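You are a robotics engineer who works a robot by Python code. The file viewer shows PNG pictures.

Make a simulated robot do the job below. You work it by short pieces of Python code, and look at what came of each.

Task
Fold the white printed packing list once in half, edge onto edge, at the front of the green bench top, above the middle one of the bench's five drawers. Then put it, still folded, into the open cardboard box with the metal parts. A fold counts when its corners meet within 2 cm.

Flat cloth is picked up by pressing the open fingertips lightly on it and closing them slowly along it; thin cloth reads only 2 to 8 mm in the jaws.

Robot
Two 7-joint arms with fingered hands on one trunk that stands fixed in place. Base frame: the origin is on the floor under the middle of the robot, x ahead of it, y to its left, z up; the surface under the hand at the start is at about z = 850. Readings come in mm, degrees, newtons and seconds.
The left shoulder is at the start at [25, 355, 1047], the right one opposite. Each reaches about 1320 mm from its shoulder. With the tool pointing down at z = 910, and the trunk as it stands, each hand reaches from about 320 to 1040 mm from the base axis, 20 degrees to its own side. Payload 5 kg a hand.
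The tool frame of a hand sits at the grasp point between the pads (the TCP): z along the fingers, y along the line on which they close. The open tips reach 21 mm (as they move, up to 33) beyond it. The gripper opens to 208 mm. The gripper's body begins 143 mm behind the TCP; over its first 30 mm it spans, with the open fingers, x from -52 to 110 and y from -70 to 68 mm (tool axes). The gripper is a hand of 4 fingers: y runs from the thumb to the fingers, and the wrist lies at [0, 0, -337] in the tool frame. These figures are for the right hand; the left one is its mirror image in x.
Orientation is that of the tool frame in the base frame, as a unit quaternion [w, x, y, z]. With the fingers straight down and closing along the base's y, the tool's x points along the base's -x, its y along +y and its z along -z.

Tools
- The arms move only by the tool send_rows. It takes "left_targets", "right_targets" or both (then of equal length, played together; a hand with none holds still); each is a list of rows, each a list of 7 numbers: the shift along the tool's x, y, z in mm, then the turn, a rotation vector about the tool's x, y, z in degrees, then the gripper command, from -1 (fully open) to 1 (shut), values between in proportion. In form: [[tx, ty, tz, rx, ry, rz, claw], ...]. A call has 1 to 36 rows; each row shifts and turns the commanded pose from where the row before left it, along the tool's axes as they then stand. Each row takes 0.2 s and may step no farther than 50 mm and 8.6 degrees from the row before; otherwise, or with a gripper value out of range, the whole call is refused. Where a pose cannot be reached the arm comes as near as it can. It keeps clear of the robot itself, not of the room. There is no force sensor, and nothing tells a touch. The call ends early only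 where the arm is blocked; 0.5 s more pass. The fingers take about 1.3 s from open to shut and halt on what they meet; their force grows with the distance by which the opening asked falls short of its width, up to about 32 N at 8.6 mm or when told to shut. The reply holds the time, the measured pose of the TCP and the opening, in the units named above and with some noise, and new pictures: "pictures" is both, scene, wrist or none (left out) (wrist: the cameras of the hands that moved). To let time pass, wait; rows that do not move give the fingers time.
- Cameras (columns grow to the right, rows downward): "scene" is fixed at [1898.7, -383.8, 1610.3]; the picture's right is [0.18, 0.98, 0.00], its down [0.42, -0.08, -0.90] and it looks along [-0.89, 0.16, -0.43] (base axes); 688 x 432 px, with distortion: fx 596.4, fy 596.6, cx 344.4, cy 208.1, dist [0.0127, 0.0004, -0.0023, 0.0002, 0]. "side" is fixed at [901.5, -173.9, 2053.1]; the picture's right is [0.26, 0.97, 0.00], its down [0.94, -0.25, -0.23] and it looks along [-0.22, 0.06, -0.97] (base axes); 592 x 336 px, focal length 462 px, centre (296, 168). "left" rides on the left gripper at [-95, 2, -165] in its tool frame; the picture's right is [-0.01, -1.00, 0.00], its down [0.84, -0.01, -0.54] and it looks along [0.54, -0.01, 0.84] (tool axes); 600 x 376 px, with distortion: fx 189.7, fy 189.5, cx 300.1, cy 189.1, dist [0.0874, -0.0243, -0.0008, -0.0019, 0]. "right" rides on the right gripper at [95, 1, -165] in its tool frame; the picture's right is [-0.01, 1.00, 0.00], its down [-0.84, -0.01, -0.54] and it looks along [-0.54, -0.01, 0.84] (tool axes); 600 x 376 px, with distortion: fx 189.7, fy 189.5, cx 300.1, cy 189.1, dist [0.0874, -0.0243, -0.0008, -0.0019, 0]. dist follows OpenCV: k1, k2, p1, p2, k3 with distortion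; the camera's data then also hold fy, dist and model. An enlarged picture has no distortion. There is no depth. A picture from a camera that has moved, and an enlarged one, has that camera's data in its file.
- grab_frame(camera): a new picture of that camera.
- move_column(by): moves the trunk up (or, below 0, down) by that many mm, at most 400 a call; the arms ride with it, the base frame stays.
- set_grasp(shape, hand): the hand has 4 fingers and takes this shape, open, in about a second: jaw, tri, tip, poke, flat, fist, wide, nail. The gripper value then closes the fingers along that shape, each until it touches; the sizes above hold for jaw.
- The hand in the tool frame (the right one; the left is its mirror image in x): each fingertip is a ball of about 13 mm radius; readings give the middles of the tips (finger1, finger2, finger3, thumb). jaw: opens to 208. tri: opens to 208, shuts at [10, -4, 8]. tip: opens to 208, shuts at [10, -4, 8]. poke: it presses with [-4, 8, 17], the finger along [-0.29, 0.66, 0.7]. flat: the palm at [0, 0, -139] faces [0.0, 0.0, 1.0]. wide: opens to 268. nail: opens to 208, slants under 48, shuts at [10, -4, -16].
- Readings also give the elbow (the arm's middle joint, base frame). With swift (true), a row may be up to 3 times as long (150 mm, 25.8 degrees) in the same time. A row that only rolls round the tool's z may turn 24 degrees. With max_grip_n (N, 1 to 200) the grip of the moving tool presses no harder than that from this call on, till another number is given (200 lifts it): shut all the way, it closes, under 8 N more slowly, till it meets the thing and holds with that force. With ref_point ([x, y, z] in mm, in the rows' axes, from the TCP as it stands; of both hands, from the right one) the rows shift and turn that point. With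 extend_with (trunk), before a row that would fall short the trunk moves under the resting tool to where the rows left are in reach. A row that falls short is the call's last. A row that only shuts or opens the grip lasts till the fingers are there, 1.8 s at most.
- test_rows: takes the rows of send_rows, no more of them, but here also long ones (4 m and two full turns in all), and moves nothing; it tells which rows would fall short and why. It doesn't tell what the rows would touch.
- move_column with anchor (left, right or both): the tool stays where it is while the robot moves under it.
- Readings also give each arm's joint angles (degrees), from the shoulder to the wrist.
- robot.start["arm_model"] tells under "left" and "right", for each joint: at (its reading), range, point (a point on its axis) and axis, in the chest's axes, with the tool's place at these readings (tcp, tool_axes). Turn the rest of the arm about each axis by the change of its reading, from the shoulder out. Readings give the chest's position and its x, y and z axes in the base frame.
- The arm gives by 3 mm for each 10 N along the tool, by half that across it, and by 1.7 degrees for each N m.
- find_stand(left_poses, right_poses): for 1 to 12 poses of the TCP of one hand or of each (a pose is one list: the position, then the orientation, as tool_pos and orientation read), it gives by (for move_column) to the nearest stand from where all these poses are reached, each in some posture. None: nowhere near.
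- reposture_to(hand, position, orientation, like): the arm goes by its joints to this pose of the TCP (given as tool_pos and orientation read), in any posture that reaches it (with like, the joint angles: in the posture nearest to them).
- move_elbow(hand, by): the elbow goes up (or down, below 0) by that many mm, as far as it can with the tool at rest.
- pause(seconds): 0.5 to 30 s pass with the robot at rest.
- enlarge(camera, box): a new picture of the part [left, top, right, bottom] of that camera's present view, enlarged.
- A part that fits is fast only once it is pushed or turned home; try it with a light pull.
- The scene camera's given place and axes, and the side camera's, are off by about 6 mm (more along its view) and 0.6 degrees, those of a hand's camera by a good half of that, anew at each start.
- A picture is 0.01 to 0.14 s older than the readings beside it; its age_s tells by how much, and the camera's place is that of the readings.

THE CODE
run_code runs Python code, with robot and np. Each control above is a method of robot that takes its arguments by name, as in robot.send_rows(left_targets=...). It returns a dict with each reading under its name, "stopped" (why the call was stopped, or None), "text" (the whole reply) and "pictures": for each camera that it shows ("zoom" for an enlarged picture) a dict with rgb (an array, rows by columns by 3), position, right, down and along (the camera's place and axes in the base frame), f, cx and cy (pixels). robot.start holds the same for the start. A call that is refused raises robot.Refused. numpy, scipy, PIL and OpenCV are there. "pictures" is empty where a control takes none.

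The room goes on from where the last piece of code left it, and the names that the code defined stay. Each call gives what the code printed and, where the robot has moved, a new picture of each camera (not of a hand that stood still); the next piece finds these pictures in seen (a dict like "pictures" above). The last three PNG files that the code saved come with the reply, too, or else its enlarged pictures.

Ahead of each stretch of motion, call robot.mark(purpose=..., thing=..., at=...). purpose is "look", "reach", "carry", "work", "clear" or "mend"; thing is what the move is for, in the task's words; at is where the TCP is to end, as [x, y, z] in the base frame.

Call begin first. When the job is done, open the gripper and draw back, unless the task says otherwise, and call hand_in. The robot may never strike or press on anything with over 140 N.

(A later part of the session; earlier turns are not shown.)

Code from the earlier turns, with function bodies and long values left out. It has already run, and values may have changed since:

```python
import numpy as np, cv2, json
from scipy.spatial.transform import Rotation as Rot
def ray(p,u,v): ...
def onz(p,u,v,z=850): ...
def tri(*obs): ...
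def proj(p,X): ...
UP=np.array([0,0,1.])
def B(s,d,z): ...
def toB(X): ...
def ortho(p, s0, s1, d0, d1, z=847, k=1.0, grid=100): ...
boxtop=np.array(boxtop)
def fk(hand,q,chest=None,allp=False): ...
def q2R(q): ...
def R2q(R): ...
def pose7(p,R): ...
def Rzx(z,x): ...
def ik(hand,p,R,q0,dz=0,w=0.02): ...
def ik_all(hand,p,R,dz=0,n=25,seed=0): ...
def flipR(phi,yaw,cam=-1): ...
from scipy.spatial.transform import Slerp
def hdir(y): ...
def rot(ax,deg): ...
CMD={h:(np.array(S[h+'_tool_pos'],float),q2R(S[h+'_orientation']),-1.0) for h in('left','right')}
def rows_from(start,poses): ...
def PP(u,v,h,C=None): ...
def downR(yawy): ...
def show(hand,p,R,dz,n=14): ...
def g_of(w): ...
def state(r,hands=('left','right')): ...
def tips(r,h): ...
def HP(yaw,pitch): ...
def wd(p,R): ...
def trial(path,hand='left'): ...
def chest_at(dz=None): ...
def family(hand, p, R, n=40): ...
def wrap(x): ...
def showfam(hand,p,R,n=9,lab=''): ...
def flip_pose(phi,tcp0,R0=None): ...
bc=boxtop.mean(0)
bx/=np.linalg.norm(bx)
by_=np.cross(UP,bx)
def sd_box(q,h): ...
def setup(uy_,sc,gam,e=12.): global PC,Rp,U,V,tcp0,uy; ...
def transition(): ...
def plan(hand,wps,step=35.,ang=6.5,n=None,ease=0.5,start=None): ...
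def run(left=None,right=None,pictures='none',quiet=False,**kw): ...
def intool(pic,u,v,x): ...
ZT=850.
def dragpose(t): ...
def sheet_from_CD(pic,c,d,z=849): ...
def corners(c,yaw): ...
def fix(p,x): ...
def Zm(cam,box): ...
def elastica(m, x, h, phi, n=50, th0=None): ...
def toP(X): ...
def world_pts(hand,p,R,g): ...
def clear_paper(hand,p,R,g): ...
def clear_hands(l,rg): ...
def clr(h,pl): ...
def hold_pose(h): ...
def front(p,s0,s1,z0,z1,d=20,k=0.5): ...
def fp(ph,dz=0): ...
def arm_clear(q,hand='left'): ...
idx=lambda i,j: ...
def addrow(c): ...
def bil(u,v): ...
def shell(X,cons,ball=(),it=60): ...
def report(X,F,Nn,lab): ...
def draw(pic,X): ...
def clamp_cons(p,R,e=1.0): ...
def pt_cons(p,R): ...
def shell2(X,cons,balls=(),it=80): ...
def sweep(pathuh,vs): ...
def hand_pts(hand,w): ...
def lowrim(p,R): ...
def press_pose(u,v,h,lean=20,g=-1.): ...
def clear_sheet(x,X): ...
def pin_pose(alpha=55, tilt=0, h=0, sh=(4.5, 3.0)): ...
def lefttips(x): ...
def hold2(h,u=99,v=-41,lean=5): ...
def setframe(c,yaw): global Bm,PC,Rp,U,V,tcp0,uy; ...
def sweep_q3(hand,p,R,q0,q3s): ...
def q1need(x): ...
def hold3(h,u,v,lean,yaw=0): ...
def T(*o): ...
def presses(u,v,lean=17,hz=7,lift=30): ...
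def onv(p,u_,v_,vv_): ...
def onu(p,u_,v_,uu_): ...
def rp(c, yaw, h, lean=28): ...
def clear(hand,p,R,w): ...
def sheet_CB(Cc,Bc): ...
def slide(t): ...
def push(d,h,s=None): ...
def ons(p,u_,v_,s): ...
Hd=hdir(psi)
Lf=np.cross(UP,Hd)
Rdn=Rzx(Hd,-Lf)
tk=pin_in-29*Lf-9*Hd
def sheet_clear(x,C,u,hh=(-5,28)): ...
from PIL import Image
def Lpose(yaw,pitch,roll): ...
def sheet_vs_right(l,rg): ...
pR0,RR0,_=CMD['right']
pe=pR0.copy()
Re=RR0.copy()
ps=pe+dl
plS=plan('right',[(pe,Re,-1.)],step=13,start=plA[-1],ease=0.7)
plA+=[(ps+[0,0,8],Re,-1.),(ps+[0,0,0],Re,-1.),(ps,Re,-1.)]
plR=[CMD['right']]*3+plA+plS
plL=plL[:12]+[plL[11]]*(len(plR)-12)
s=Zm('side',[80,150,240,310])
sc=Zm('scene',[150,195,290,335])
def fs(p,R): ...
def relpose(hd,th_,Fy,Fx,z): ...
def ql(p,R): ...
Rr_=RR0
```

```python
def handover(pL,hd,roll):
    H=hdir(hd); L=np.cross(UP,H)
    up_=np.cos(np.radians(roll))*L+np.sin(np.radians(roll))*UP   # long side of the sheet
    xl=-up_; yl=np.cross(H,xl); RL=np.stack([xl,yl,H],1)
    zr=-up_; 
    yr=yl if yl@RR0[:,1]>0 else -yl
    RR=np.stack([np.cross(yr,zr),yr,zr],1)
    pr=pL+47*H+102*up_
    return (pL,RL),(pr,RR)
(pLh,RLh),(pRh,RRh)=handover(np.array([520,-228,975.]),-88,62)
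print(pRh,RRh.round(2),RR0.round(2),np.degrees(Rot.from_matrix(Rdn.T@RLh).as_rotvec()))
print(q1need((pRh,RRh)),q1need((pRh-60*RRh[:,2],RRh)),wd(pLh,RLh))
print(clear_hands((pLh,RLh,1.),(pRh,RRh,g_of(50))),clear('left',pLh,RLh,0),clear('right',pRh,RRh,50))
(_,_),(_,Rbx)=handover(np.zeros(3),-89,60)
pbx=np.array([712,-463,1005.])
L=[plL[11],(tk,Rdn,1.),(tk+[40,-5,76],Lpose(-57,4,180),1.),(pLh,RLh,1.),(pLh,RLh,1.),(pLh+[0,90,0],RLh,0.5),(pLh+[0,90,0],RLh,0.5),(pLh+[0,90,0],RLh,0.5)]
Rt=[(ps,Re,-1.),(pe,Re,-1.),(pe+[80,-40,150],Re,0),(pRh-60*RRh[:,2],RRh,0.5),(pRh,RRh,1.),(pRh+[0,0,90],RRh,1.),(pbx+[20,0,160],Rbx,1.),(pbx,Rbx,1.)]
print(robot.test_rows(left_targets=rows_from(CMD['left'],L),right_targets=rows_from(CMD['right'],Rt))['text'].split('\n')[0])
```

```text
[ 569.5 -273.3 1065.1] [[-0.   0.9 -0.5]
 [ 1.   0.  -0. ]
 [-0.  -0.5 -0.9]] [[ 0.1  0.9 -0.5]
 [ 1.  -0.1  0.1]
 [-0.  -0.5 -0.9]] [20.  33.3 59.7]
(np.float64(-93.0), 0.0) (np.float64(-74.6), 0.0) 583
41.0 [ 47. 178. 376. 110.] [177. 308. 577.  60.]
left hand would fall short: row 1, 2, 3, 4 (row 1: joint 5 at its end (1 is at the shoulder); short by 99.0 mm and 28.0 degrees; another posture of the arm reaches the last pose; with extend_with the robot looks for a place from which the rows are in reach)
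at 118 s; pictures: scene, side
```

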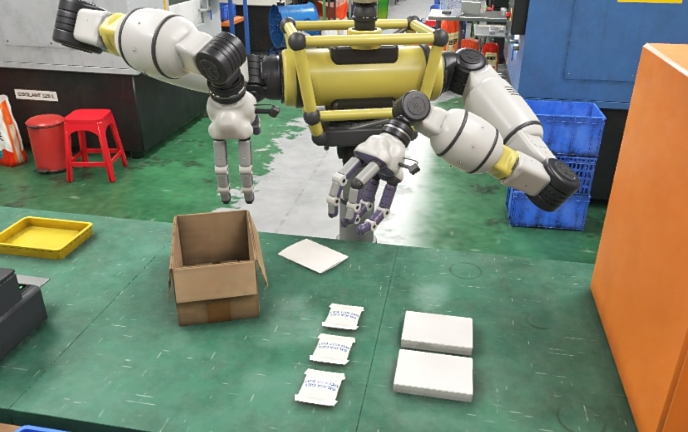

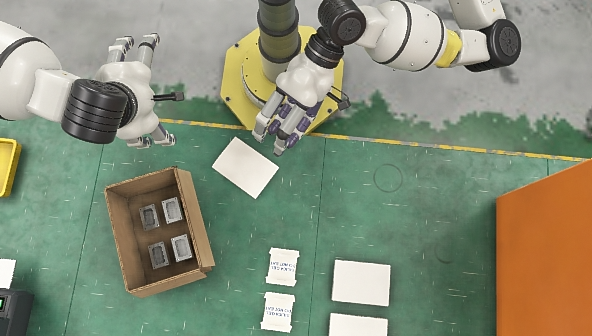

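```python
L=plL[:12]+[plL[11],plL[11],(tk,Rdn,1.),(tk+[2,-4,38],Lpose(-54,1,181),1.),(tk+[30,-15,80],Lpose(-62,1,190),1.),(pLh,RLh,1.),(pLh,RLh,1.),(pLh+[0,90,0],RLh,0.5),(pLh+[0,90,0],RLh,0.5),(pLh+[0,90,0],RLh,0.5)]
Rt=[CMD['right']]*12+[(ps,Re,-1.),(pe,Re,-1.),(pe,Re,-1.),(pe+[40,-30,110],Re,0),(pRh-60*RRh[:,2],RRh,0.5),(pRh-60*RRh[:,2],RRh,0.5),(pRh,RRh,1.),(pRh+[0,0,90],RRh,1.),(pbx+[20,0,160],Rbx,1.),(pbx,Rbx,1.)]
print(len(L),len(Rt))
print(robot.test_rows(left_targets=rows_from(CMD['left'],L),right_targets=rows_from(CMD['right'],Rt))['text'])
print([j['range'] for j in robot.start['arm_model']['left']['joints']] if 'joints' in robot.start['arm_model']['left'] else robot.start['arm_model']['left'])
```

```text
22 22
right hand would fall short: row 21, 22 (row 21: joint 2, 6 at its end (1 is at the shoulder); short by 168.0 mm and 2.0 degrees; another posture of the arm reaches the last pose; with extend_with the robot looks for a place from which the rows are in reach)
left fingertips at the last pose, as now bent (base frame): [[561.0, -146.0, 988.0], [534.0, -146.0, 936.0], [481.0, -148.0, 964.0], [508.0, -147.0, 1017.0]]
right fingertips at the last pose, as now bent (base frame): [[808.0, -431.0, 941.0], [807.0, -489.0, 940.0], [607.0, -493.0, 1057.0], [605.0, -435.0, 1058.0]]
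{'at': [116.59, 34.9, -71.67, 102.91, -59.42, 115.16, -11.43], 'range': [[-66.0, 170.0], [-23.0, 147.0], [-147.0, 147.0], [2.0, 144.0], [-164.0, 164.0], [-115.0, 115.0], [-172.0, 172.0]], 'point': [[20.0, 268.6, 0.0], [20.0, 355.3, 0.0], [132.2, 442.8, 56.1], [406.6, 617.9, 206.6], [462.0, 498.7, 288.8], [517.1, 215.1, 426.1], [518.1, 215.1, 371.1]], 'axis': [[0.0, -1.0, 0.0], [-0.4476, 0.0, 0.8942], [-0.7334, -0.5722, -0.3671], [0.5858, -0.2579, -0.7683], [-0.1724, 0.8867, -0.429], [0.9798, 0.1992, 0.018], [-0.0185, 0.0007, 0.9998]], 'slides': [False, False, False, False, False, False, False], 'tcp': [523.4, 214.9, 89.0], 'tool_axes': [[-0.9998, -0.0011, -0.0185], [-0.0011, 1.0, -0.0007], [0.0185, -0.0007, -0.9998]]}
at 118 s; pictures: scene, side
```

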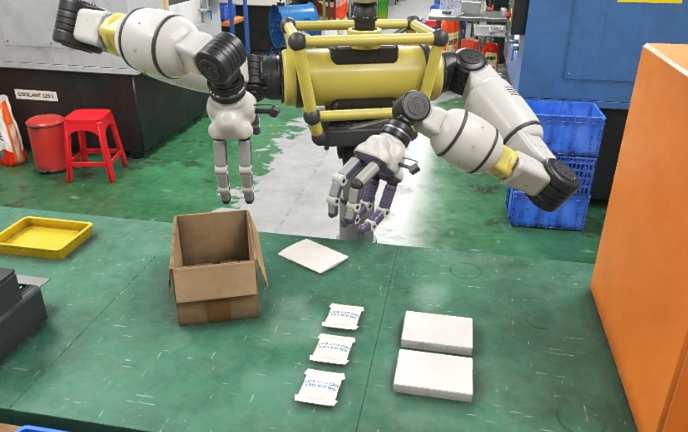

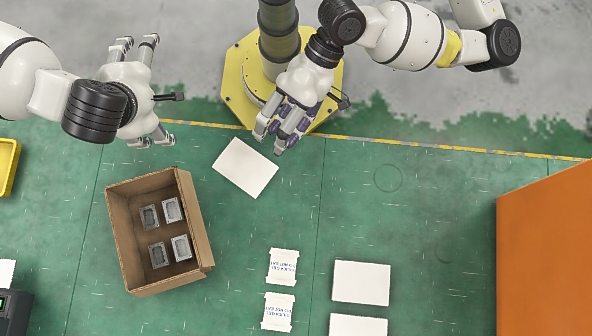

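```python
(pLh,RLh),(pRh,RRh)=handover(np.array([535,-228,990.]),-88,76)
def RB(lean,hd=-89): return handover(np.zeros(3),hd,90-lean)[1][1]
print(pRh)
for lean_end in (25,30,35):
    L=plL[:12]+[plL[11],plL[11],(tk,Rdn,1.),(tk+[2,-4,38],Lpose(-54,1,181),1.),(tk+[30,-15,80],Lpose(-62,1,190),1.),(pLh,RLh,1.),(pLh,RLh,1.),(pLh+[0,90,0],RLh,0.5)]
    Rt=[CMD['right']]*12+[(ps,Re,-1.),(pe,Re,-1.),(pe,Re,-1.),(pe+[40,-30,110],Re,0),(pRh-60*RRh[:,2],RRh,0.5),(pRh-60*RRh[:,2],RRh,0.5),(pRh,RRh,1.),(pRh+[0,0,70],RRh,1.),(np.array([685,-463,1160.]),RB(12),1.),(np.array([700,-463,1070.]),RB(20),1.),(np.array([715,-463,1000.]),RB(lean_end),1.),(np.array([735,-463,1030.]),RB(lean_end-6),1.),(np.array([700,-463,1130.]),RB(12),1.)]
    L+=[L[-1]]*(len(Rt)-len(L))
    print(lean_end,robot.test_rows(left_targets=rows_from(CMD['left'],L),right_targets=rows_from(CMD['right'],Rt))['text'].split('\n')[0])
```

```text
[ 561.3 -274.1 1089. ]
25 every row is in reach
30 every row is in reach
35 right hand would fall short: row 23, 24 (row 23: joint 1, 2, 6 at its end (1 is at the shoulder); short by 21.0 mm and 4.0 degrees; another posture of the arm reaches the last pose; with extend_with the robot looks for a place from which the rows are in reach)
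at 118 s; pictures: scene, side
```

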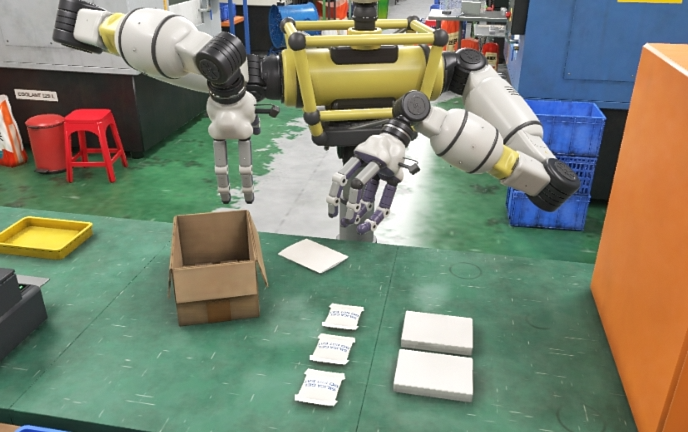

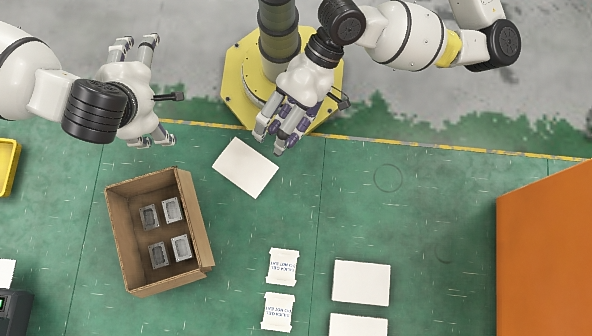

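```python
print(len(plL),len(plR),trial(plL),'|',trial(plR,'right'))
robot.mark(purpose='reach',thing='packing list',at=[float(x) for x in plR[-1][0]])
r=run(left=plL,right=plR)
a=Zm('scene',[272,215,356,272]); b=Zm('left',[260,60,340,260]); c=Zm('right',[290,40,540,240])
Image.fromarray(a['rgb']).save('a.png');Image.fromarray(b['rgb']).save('b.png');Image.fromarray(c['rgb']).save('c.png')
print(tips(r,'left').round(1), tips(r,'right').round(1))
```

```text
26 26 every row is in reach | every row is in reach
left pos [ 420.5 -149.1  853.2] err [ 2.1 -1.3  0.2] ang [ 0.1 -0.2 -0.1] w 42.6 q [-22.1, 5.8, -41.7, 134.8, -158.1, 27.8, -30.4] elb [-148.9, 378.1, 696.8]
   tips [[-29.4, 34.6, 7.9], [28.9, 32.7, 7.9], [28.8, -33.2, 7.7], [-30.6, -32.9, 8.4]]
right pos [ 422.5 -191.9  926.1] err [-0.5  2.1  2.9] ang [ 0.1 -0.2 -0.1] w 207.6 q [-57.7, 145.3, 57.0, 117.0, -42.8, 74.8, -109.6] elb [404.2, -621.1, 1393.1]
   tips [[28.8, 117.1, 7.1], [-29.2, 117.4, 7.5], [-29.2, -115.8, 8.8], [28.8, -116.9, 8.4]]
t 124.3 stopped None chest [0.3, 0.0, 1178.5]
[[ 448.5 -136.7  818.7]
 [ 403.1 -173.3  820.4]
 [ 402.8 -173.2  886.3]
 [ 449.5 -136.5  886.2]] [[ 526.  -178.7  865.2]
 [ 517.2 -236.   864.6]
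 [ 312.8 -204.5  972.3]
 [ 320.8 -147.1  973.3]]
at 124 s; pictures: scene, right, left, side, a.png, b.png, c.png
```

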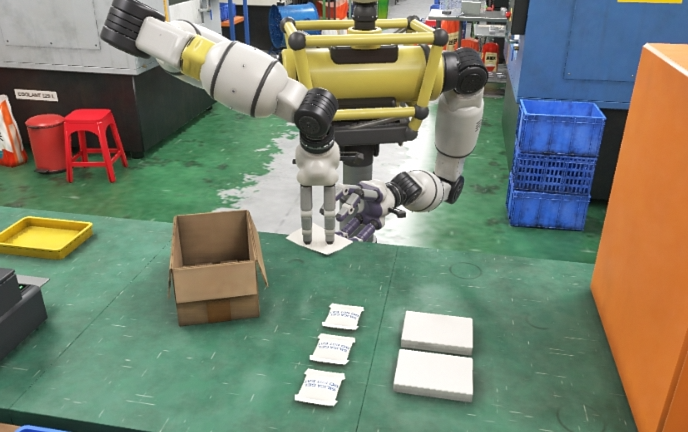

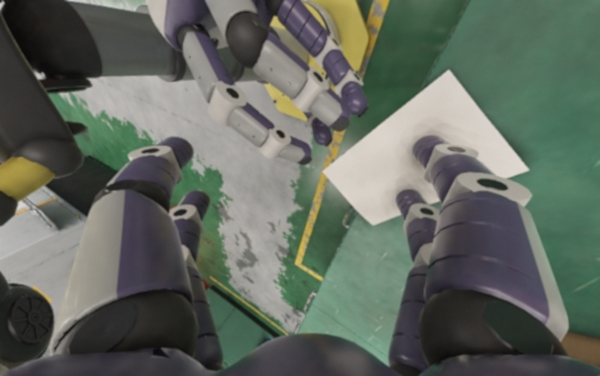

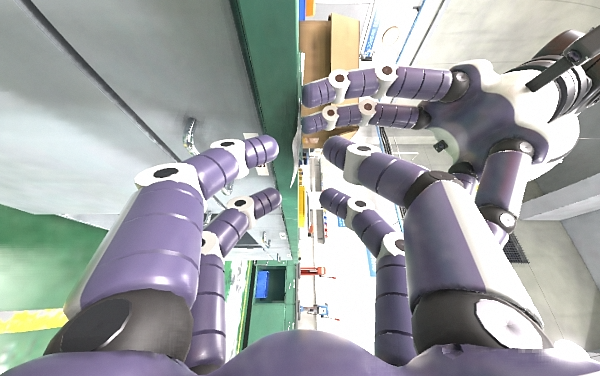

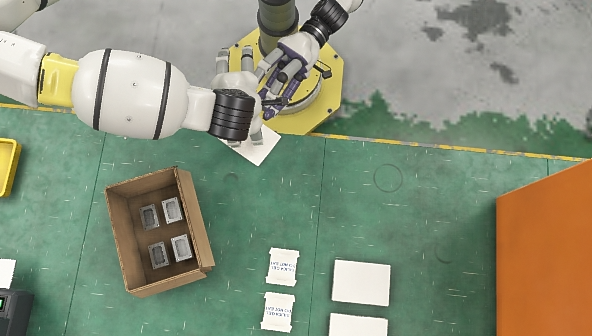

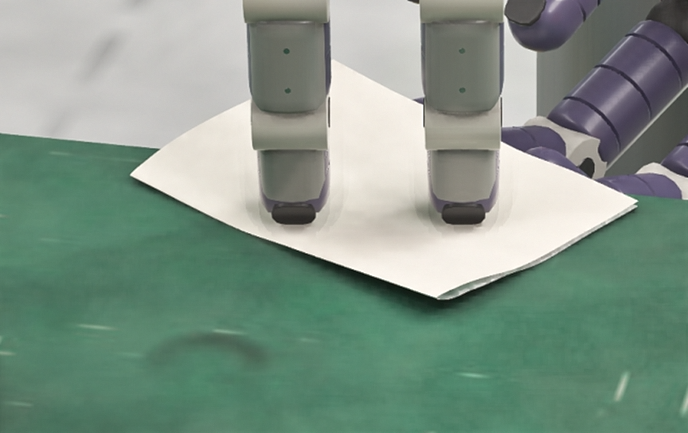

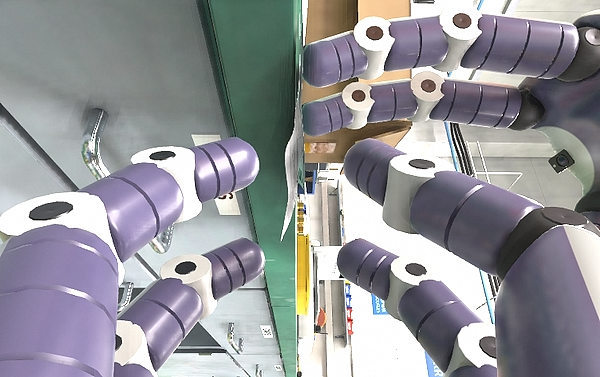

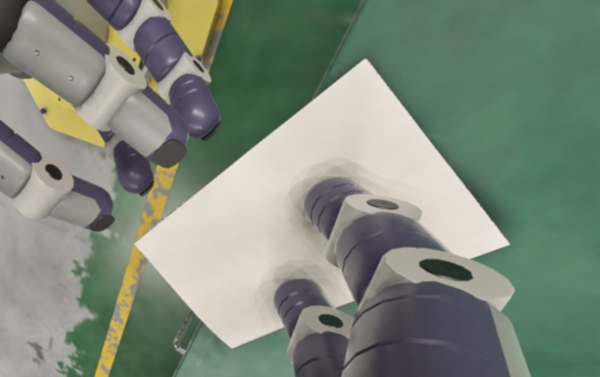

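```python
fl,e1=tri((a,130,176),(c,231,348)); fr,e2=tri((a,439,298),(c,510,244)); dd,e3=tri((a,637,201),(c,366,58))
print(fl,e1,fr,e2,dd,e3)
m=(fl+fr)/2; yw=np.degrees(np.arctan2(*(fr-fl)[1::-1]))+90; print(m,yw)
setframe(m[:2],yw)
print(toP(dd))
for h in [5,0,-5,-10,-15]:
    print(h,proj(b,PP(104,74,h)).round(0),proj(c,PP(104,74,h)).round(0),proj(b,PP(104,0,h)).round(0))
print(toP(tk+Rdn@np.array([29,0,10])),toP(tk+Rdn@np.array([-29,0,10])))
b2=Zm('left',[280,130,320,200]);Image.fromarray(b2['rgb']).save('b.png')
print([proj(b2,PP(104,74,h)).round(0) for h in (5,0,-5,-10,-15)])
```

```text
[ 482.9 -291.3  854.9] [2.6, 2.6] [ 597.3 -199.1  860.5] [3.1, 3.1] [ 533.1 -119.3  854.7] [2.3, 2.3]
[ 540.1 -245.2  857.7] 128.86687118166031
[102.4 -73.6   4.7]
5 [[302. 240.]] [[136. 235.]] [[304. 132.]]
0 [[294. 240.]] [[139. 233.]] [[295. 132.]]
-5 [[287. 240.]] [[142. 230.]] [[287. 132.]]
-10 [[280. 240.]] [[144. 227.]] [[278. 132.]]
-15 [[273. 240.]] [[147. 225.]] [[269. 132.]]
[95.2 62.5  0. ] [95.3  4.5  0. ]
[array([[305., 315.]]), array([[285., 315.]]), array([[264., 315.]]), array([[244., 315.]]), array([[224., 314.]])]
at 124 s; pictures: b.png
```

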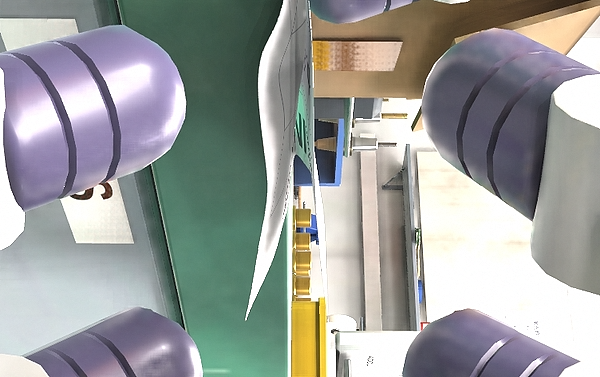

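```python
X,e=tri((b2,326,298),(c,135,243)); print(X,e,toP(X))
tk2=tk+3*Hd-1.0*Lf
print(toP(tk2+Rdn@np.array([29,0,10])),clear('left',tk2,Rdn,42),clear('left',tk2,Rdn,0))
plP=plan('left',[(tk2+[0,0,1.5],Rdn,g_of(42))],step=15)
plP+=[(tk2+[0,0,1.],Rdn,g_of(30)),(tk2+[0,0,0.5],Rdn,g_of(18)),(tk2,Rdn,g_of(8)),(tk2,Rdn,1.0),(tk2,Rdn,1.0)]
print(len(plP),clr('left',plP),min(clear_hands(l,CMD['right']) for l in plP),trial(plP))
```

```text
[ 420.3 -213.1  860.9] [1.8, 1.8] [100.2  73.1  10.9]
[92.2 63.5  0. ] [  6.  51. 553. 185.] [  6.  67. 553. 185.]
9 [  6.  52. 551. 185.] 21.0 every row is in reach
at 124 s; pictures: scene, side
```

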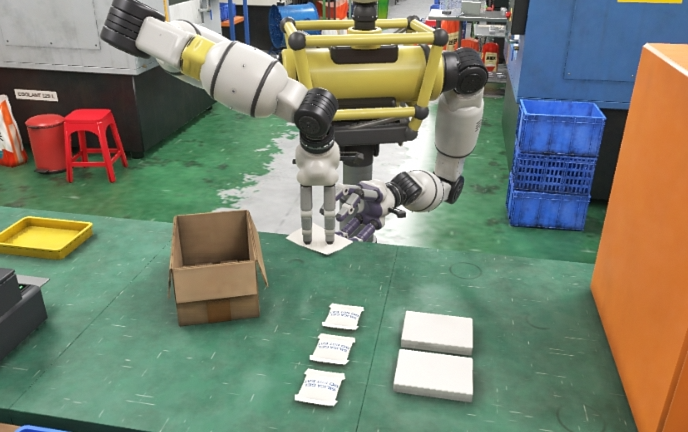

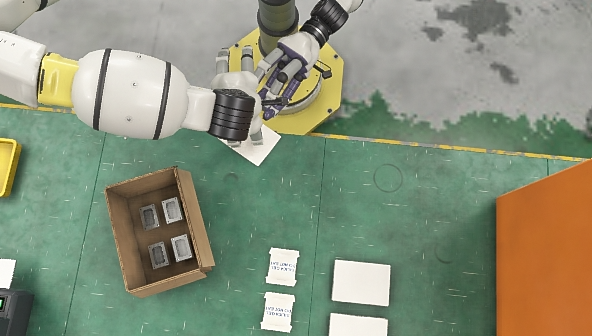

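```python
tk2=tk+5*Hd-2.0*Lf
plP=plan('left',[(tk2+[0,0,1.5],Rdn,g_of(42))],step=15)
plP+=[(tk2+[0,0,1.],Rdn,g_of(30)),(tk2+[0,0,0.5],Rdn,g_of(18)),(tk2,Rdn,g_of(8)),(tk2,Rdn,1.0),(tk2,Rdn,1.0)]
print(clr('left',plP))
robot.mark(purpose='reach',thing='packing list',at=[float(x) for x in tk2])
r=run(left=plP,max_grip_n=9)
a=Zm('scene',[272,215,356,272]); b=Zm('left',[260,60,340,260]); c=Zm('right',[290,40,540,240])
Image.fromarray(a['rgb']).save('a.png');Image.fromarray(b['rgb']).save('b.png');Image.fromarray(c['rgb']).save('c.png')
print(toP(tips(r,'left')).round(1))
```

```text
[  5.  52. 551. 183.]
left pos [ 449.4 -191.   850.8] err [-0.2 -1.6  0.8] ang [ 0.1 -0.2 -0.1] w 5.6 q [-23.0, -4.4, -39.0, 129.9, -151.4, 32.0, -43.1] elb [-150.5, 294.0, 702.2]
   tips [[-29.7, 11.1, 6.3], [28.9, 13.6, 7.3], [29.2, -11.3, 7.6], [-29.0, -13.3, 7.4]]
t 128.7 stopped None chest [-0.2, -0.2, 1177.8]
[[ 92.8   6.9 -10.2]
 [ 91.8  65.5 -12.9]
 [ 91.5  65.8  12. ]
 [ 91.7   7.7  14.2]]
at 129 s; pictures: scene, left, side, a.png, b.png, c.png
```

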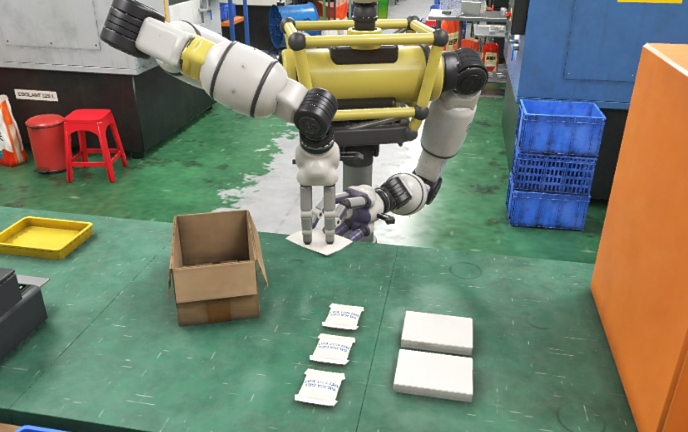

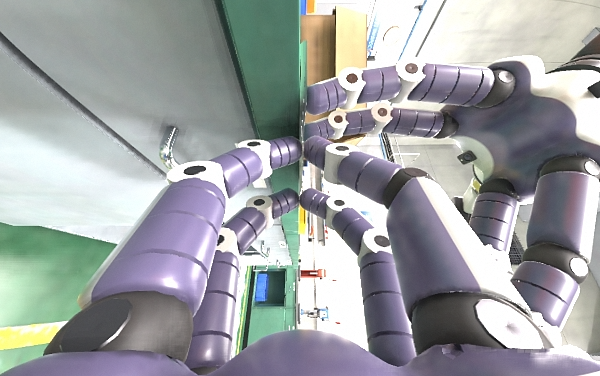

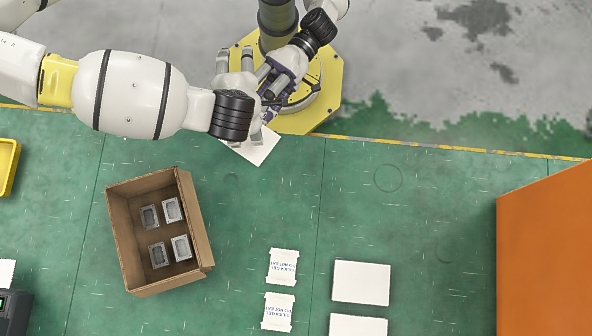

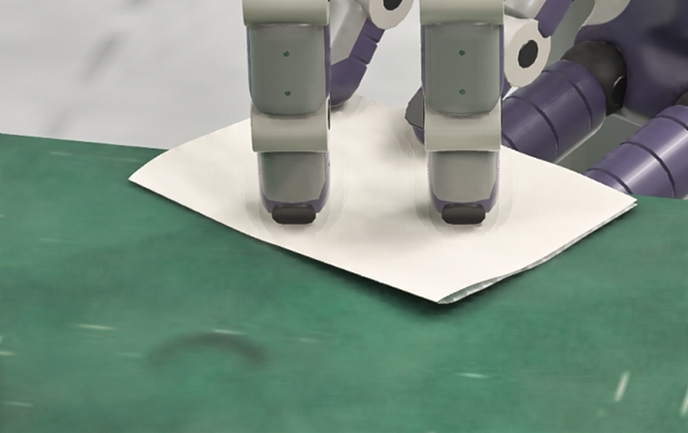

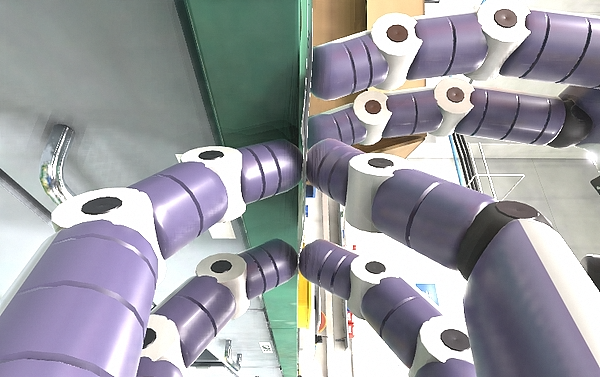

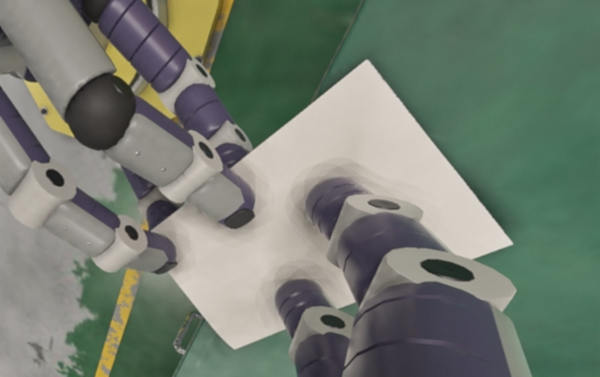

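```python
b=Zm('left',[280,130,320,215]); Image.fromarray(b['rgb']).save('b.png')
c=Zm('right',[300,110,400,185]); Image.fromarray(c['rgb']).save('c.png')
print(r['text'])
```

```text
t: 128.7
left_tool_pos: [449.4, -191.0, 850.8]
left_orientation: [0.237, -0.234, 0.667, -0.667]
left_gripper_width: 5.6
left_shape: jaw
left_fingertips: [[-29.7, 11.1, 6.3], [28.9, 13.6, 7.3], [29.2, -11.3, 7.6], [-29.0, -13.3, 7.4]]
left_joint angles: [-23.0, -4.4, -39.0, 129.9, -151.4, 32.0, -43.1]
left_elbow: [-150.5, 294.0, 702.2]
right_tool_pos: [422.7, -192.0, 926.1]
right_orientation: [-0.184, 0.737, 0.631, -0.156]
right_gripper_width: 207.0
right_shape: jaw
right_fingertips: [[28.8, 117.1, 7.1], [-29.2, 117.4, 7.5], [-29.2, -115.8, 8.8], [28.8, -116.9, 8.4]]
right_joint angles: [-57.7, 145.2, 57.1, 116.9, -42.6, 74.9, -109.8]
right_elbow: [400.6, -620.0, 1393.1]
left joints allow a turn about the tool's z of: [150.0, -30.0]
trunk travel left (down, up): [-555.0, 66.0]
chest position: [-0.2, -0.2, 1177.8]
chest axes: [[1.0, 0.0, -0.0014], [0.0, 1.0, 0.0], [0.0014, 0.0, 1.0]]
at 131 s; pictures: b.png, c.png
```

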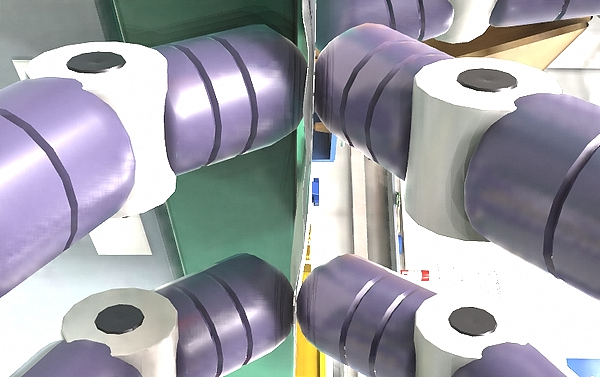

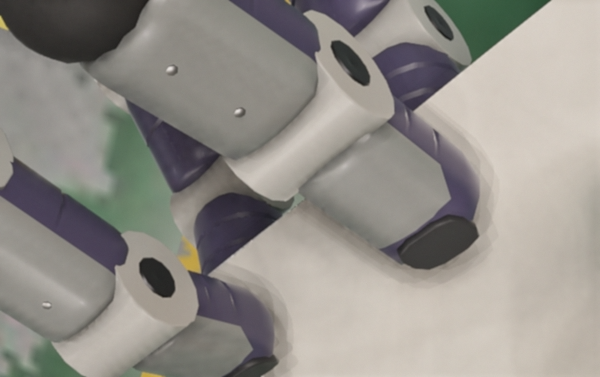

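```python
SHT=np.array([[x,0,z] for x in np.linspace(-110,38,9) for z in np.linspace(-4,100,6)])
(pLh,RLh),(pRh,RRh)=handover(np.array([530,-222,968.]),-86,76)
print(pRh)
G46=g_of(46)
preR=pRh-52*RRh[:,2]
Rmid=Slerp([0,1],Rot.from_matrix([Re,RRh]))(0.5).as_matrix()
plR=plan('right',[(pe+[4,-3,42],Re,-1.),(pe+[62,-35,140],Rmid,g_of(130)),(preR,RRh,G46)],step=36,ease=0.4)
def Lroll(hd,roll): return handover(np.zeros(3),hd,roll)[0][1]
print(np.abs(Lroll(-51,0)-Rdn).max())
plL=plan('left',[(tk2+[-2,-2,36],Lroll(-54,2),1.),(tk2+[22,-10,80],Lroll(-63,16),1.),(pLh,RLh,1.)],step=24,ang=7,ease=0.4)
plL=[CMD['left']]*3+plL
plR=plR+[plR[-1]]*(len(plL)-len(plR))
print(len(plL),len(plR))
print(robot.test_rows(left_targets=rows_from(CMD['left'],plL),right_targets=rows_from(CMD['right'],plR))['text'].split('\n')[0])
print([wd(p,R) for p,R,g in plL])
print([int(clear_hands(l,r_)) for l,r_ in zip(plL,plR)])
print([int(sheet_vs_right(l,r_)) for l,r_ in zip(plL,plR)])
print([round((l[0]+SHT@l[1].T)[:,2].min()-ZT) for l in plL])
print([int(clear('left',p,R,0)[0]) for p,R,g in plL])
print(clr('left',plL),clr('right',plR))
X=pLh+SHT@RLh.T; print(X.min(0),X.max(0))
```

```text
[ 557.9 -267.2 1067. ]
0.0
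18 18
every row is in reach
[484, 484, 484, 473, 463, 457, 457, 464, 476, 489, 503, 516, 530, 543, 555, 566, 575, 582]
[26, 42, 66, 90, 112, 124, 121, 121, 125, 115, 107, 100, 95, 92, 90, 90, 90, 91]
[20, 48, 86, 107, 124, 128, 122, 115, 105, 85, 68, 52, 38, 29, 26, 28, 31, 36]
[0, 0, 0, 14, 30, 45, 61, 70, 73, 76, 78, 80, 81, 82, 82, 82, 82, 81]
[5, 5, 5, 6, 13, 18, 24, 28, 29, 27, 21, 23, 30, 31, 33, 39, 44, 49]
[  5.  66. 374. 116.] [ 20. 137. 578.  91.]
[ 520.6 -322.4  931.1] [ 563.5 -216.2 1074.7]
at 131 s; pictures: scene, side
```

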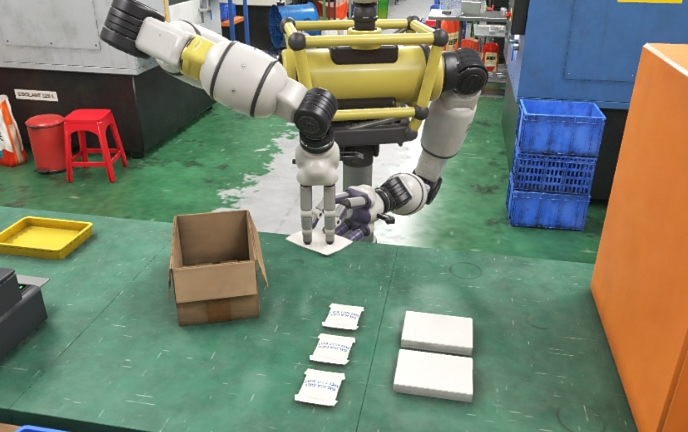

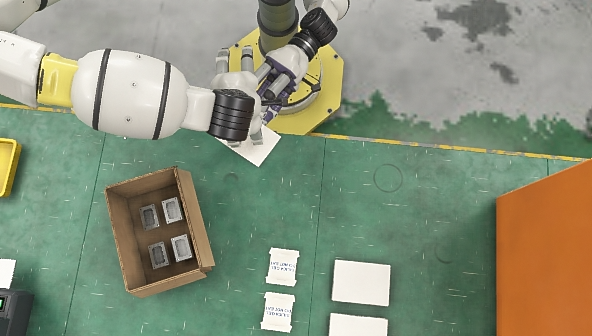

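```python
robot.mark(purpose='carry',thing='packing list',at=[float(x) for x in pLh])
r=run(left=plL,right=plR)
print(proj(seen['scene'],[pLh,pRh]))
a=Zm('scene',[250,140,370,240]); b=Zm('left',[230,0,370,240]); c=Zm('right',[230,80,370,300])
Image.fromarray(a['rgb']).save('a.png');Image.fromarray(b['rgb']).save('b.png');Image.fromarray(c['rgb']).save('c.png')
```

```text
left pos [ 531.2 -224.   968.9] err [ 1.2 -2.   0.9] ang [ 0.   0.1 -0.2] w 1.7 q [36.6, 21.6, -55.8, 116.0, -97.0, 29.3, -109.1] elb [329.1, 513.1, 796.8]
   tips [[-29.3, 11.2, 7.2], [29.7, 12.9, 8.1], [29.3, -11.0, 7.8], [-30.0, -13.6, 7.6]]
right pos [ 570.1 -266.6 1121.5] err [-0.3 -0.3  4.1] ang [0.3 0.2 0.1] w 46.6 q [-47.5, 144.6, 63.4, 98.8, -45.8, 95.3, -129.8] elb [349.4, -624.7, 1459.5]
   tips [[28.8, 35.7, 7.8], [-29.0, 35.9, 8.4], [-28.7, -34.9, 8.7], [29.8, -36.1, 7.6]]
t 135.0 stopped None chest [-0.1, -0.3, 1178.0]
[[311.6 203.7]
 [293.5 172.8]]
at 135 s; pictures: scene, right, left, side, a.png, b.png, c.png
```

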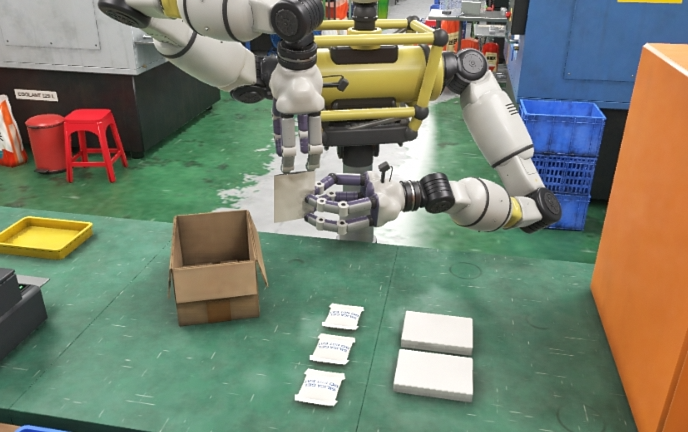

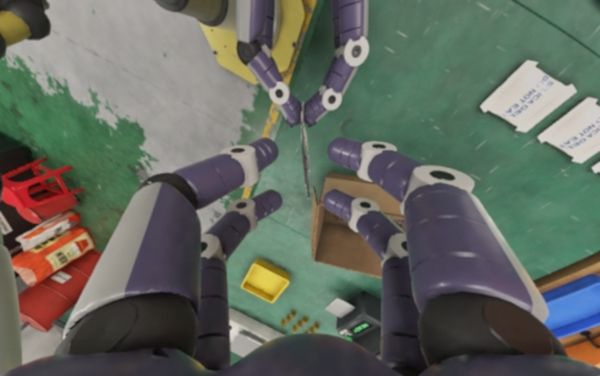

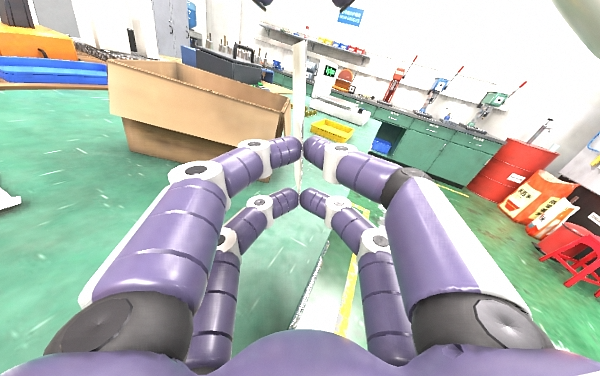

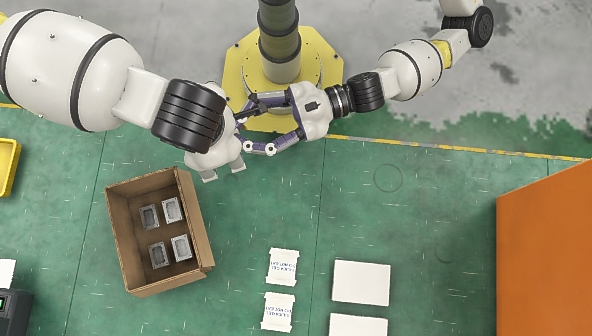

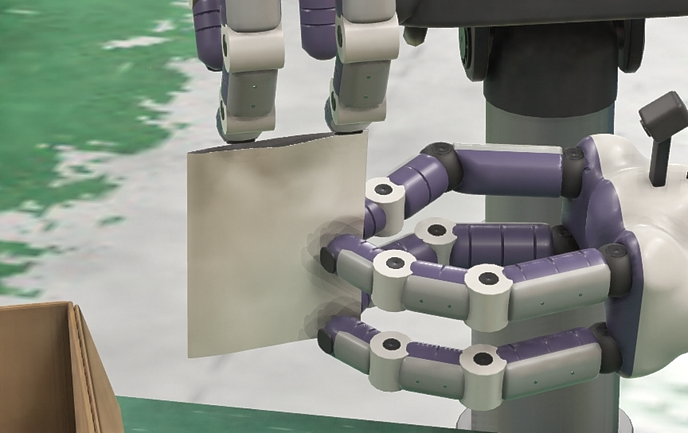

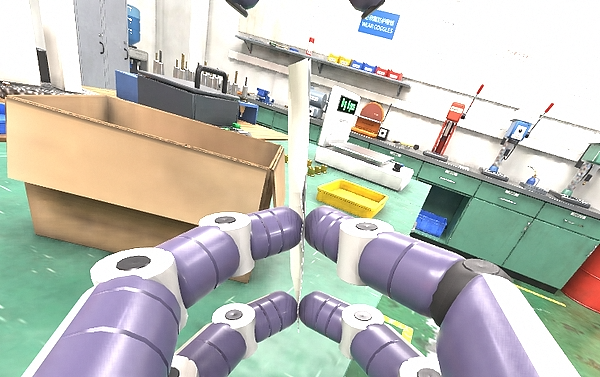

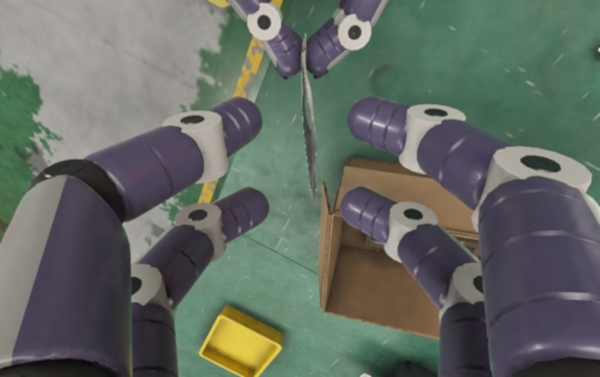

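```python
pRm=np.array(r['right_tool_pos']); RRm=q2R(r['right_orientation'])
Tf,e1=tri((a,188,153),(c,315,200)); To,e2=tri((a,369,130),(b,310,59)); To2,e3=tri((b,310,59),(c,302,66))
for X,e in ((Tf,e1),(To,e2),(To2,e3)): print(X,e,((X-pRm)@RRm).round(1))
pLm=np.array(r['left_tool_pos']); RLm=q2R(r['left_orientation'])
for q_ in ([-110,0,99],[-110,0,-4]): print((((pLm+RLm@q_)-pRm)@RRm).round(1))
print(((Tf-pLm)@RLm).round(1),((To-pLm)@RLm).round(1))
```

```text
[ 573.8 -317.9 1073.1] [0.8, 0.8] [-51.7  11.8  46.7]
[ 553.7 -214.5 1071.8] [0.1, 0.1] [52.9  0.  51.5]
[ 555.4 -220.  1072. ] [1.4, 1.4] [47.3  1.2 51. ]
[-54.1   2.1  46.6]
[48.9  2.8 46.9]
[-109.9    9.7   96.5] [-105.4   -2.7   -8. ]
at 135 s; pictures: none, as the robot has not moved
```

```python
pc_,Rc_,_=CMD['right']
pG=pc_+Rc_@np.array([-1.,4.,54.]); RG=Rc_@Rot.from_rotvec([0,0,np.radians(-4)]).as_matrix()
pl=plan('right',[(pG,RG,G46)],step=16)
pl+=[(pG,RG,g_of(32)),(pG,RG,g_of(19)),(pG,RG,g_of(8)),(pG,RG,1.),(pG,RG,1.)]
print(len(pl),trial(pl,'right'),min(clear_hands(CMD['left'],x) for x in pl))
robot.mark(purpose='reach',thing='packing list',at=[float(x) for x in pG])
r=run(right=pl,max_grip_n=9)
a=Zm('scene',[250,140,370,240]); b=Zm('left',[230,0,370,240]); c=Zm('right',[260,100,340,230])
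Image.fromarray(a['rgb']).save('a.png');Image.fromarray(b['rgb']).save('b.png');Image.fromarray(c['rgb']).save('c.png')
```

```text
9 every row is in reach 36.0
right pos [ 562.5 -267.8 1067.6] err [1.1 0.1 3.5] ang [ 0.1 -0.1 -0.2] w 0.1 q [-50.4, 142.8, 62.8, 103.5, -49.2, 91.1, -131.7] elb [362.2, -636.1, 1437.4]
   tips [[28.8, 13.3, 9.2], [-28.7, 12.8, 10.3], [-27.9, -12.4, 10.8], [29.7, -11.8, 10.6]]
t 139.5 stopped None chest [0.9, 0.7, 1178.2]
at 140 s; pictures: scene, right, side, a.png, b.png, c.png
```

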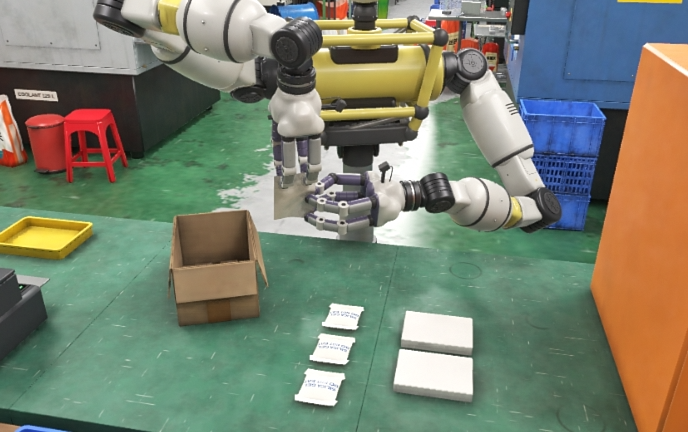

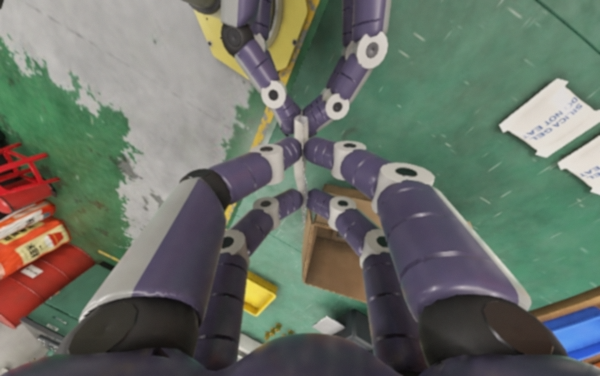

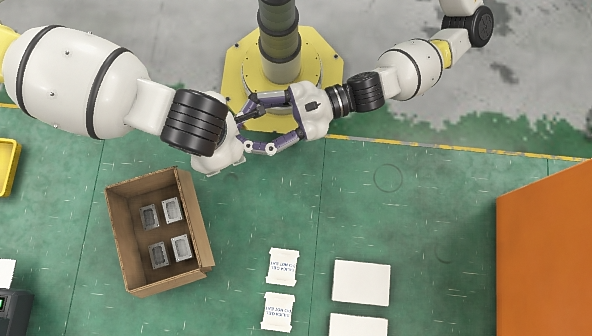

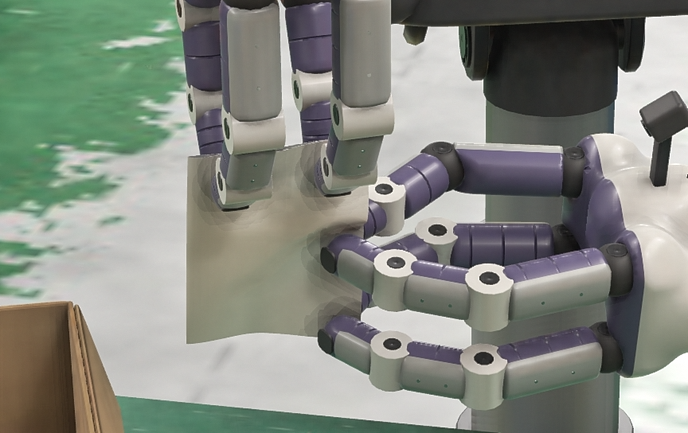

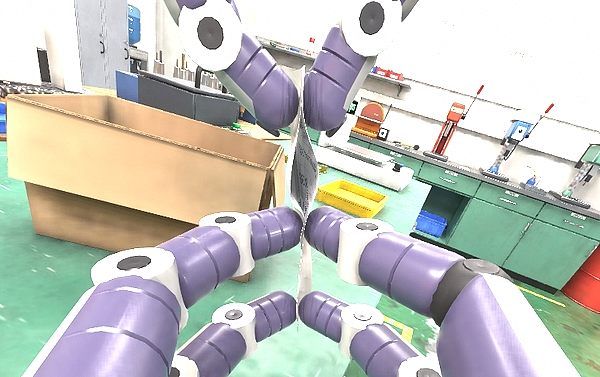

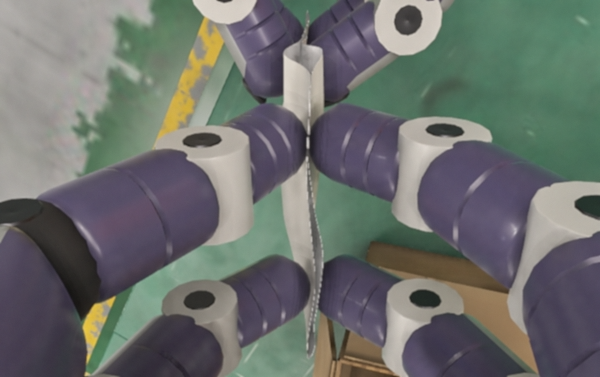

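```python
SHR=np.array([[x,y,z] for x in np.linspace(-53,53,7) for y in (-8,8) for z in np.linspace(-6,143,9)])
def wall_clear(X,rr=0.):
    # hollow box: four walls, flaps hanging outside
    q=np.stack([(X-bc)@bx,(X-bc)@by_,X[:,2]-919],1)
    ds=[sd_box(q-[sx*(123+6),0,0],np.array([10,84+20,72])) for sx in (-1,1)]+[sd_box(q-[0,sy*(84+10),0],np.array([123+10,14,72])) for sy in (-1,1)]
    return float((np.min(ds,0)-rr).min())
def rclear(x):
    Y,b_=world_pts('right',*x)
    return int(wall_clear(Y,b_)),int(wall_clear(x[0]+SHR@x[1].T))
pL0,RL0,_=CMD['left']; HL=RL0[:,2]
plL=[(pL0,RL0,g_of(10)),(pL0-2*HL,RL0,g_of(26))]+plan('left',[(pL0-40*HL,RL0,g_of(70)),(pL0-130*HL,RL0,-1.)],step=26,start=(pL0-2*HL,RL0,g_of(26)))
pT=np.array([692,-463,1118.])
plR=[CMD['right']]*4+plan('right',[(pG+[14,-8,62],RB(14,-88),1.),(np.array([610,-320,1158.]),RB(13),1.),(np.array([678,-440,1160.]),RB(13),1.),(np.array([690,-463,1140.]),RB(14),1.),(pT,RB(16),1.)],step=26)
plL+= [plL[-1]]*(len(plR)-len(plL))
print(len(plL),len(plR))
print(robot.test_rows(left_targets=rows_from(CMD['left'],plL),right_targets=rows_from(CMD['right'],plR))['text'].split('\n')[0])
print([rclear(x) for x in plR])
print([int(clear_hands(l,r_)) for l,r_ in zip(plL,plR)])
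print(clr('left',plL),[wd(p,R) for p,R,g in plL[:9]])
print(np.degrees(np.arctan2(bx[1],bx[0])), RB(14).round(3))
```

```text
19 19
every row is in reach
[(76, 42), (76, 42), (76, 42), (76, 42), (86, 43), (99, 42), (113, 40), (125, 35), (135, 21), (142, 24), (143, 26), (143, 27), (144, 27), (144, 27), (145, 27), (146, 27), (137, 26), (125, 24), (112, 24)]
[36, 38, 44, 59, 95, 133, 169, 197, 216, 236, 252, 270, 291, 311, 330, 346, 355, 352, 346]
[ 48. 186. 314. 115.] [582, 581, 574, 564, 554, 544, 537, 533, 533]
1.8765408843595734 [[-0.   1.  -0.2]
 [ 1.   0.  -0. ]
 [-0.  -0.2 -1. ]]
at 140 s; pictures: scene, side
```

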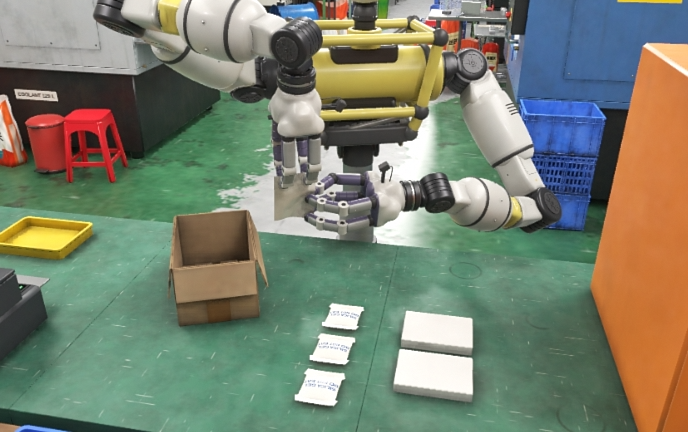

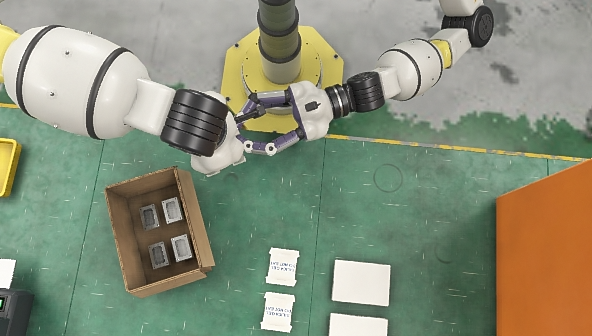

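```python
plL1=[(pL0,RL0,g_of(10)),(pL0-2*HL,RL0,g_of(26))]+plan('left',[(pL0-40*HL,RL0,g_of(70)),(pL0-130*HL,RL0,-1.)],step=26,start=(pL0-2*HL,RL0,g_of(26)))
robot.mark(purpose='clear',thing='packing list',at=[float(x) for x in plL1[-1][0]])
r=run(left=plL1)
a=Zm('scene',[255,160,345,230]); b=Zm('left',[260,40,340,190]); c=Zm('right',[260,100,340,230])
Image.fromarray(a['rgb']).save('a.png');Image.fromarray(b['rgb']).save('b.png');Image.fromarray(c['rgb']).save('c.png')
```

```text
left pos [521.4 -93.4 968.3] err [ 0.5 -1.1  0.3] ang [ 0.1  0.1 -0. ] w 149.1 q [30.5, 34.6, -47.4, 123.2, -80.6, 32.2, -121.1] elb [261.2, 621.5, 818.4]
   tips [[-29.2, 91.6, 10.0], [29.6, 90.8, 9.1], [29.2, -91.0, 9.2], [-29.2, -89.7, 9.6]]
t 142.5 stopped None chest [0.8, 0.7, 1178.2]
at 143 s; pictures: scene, left, side, a.png, b.png, c.png
```

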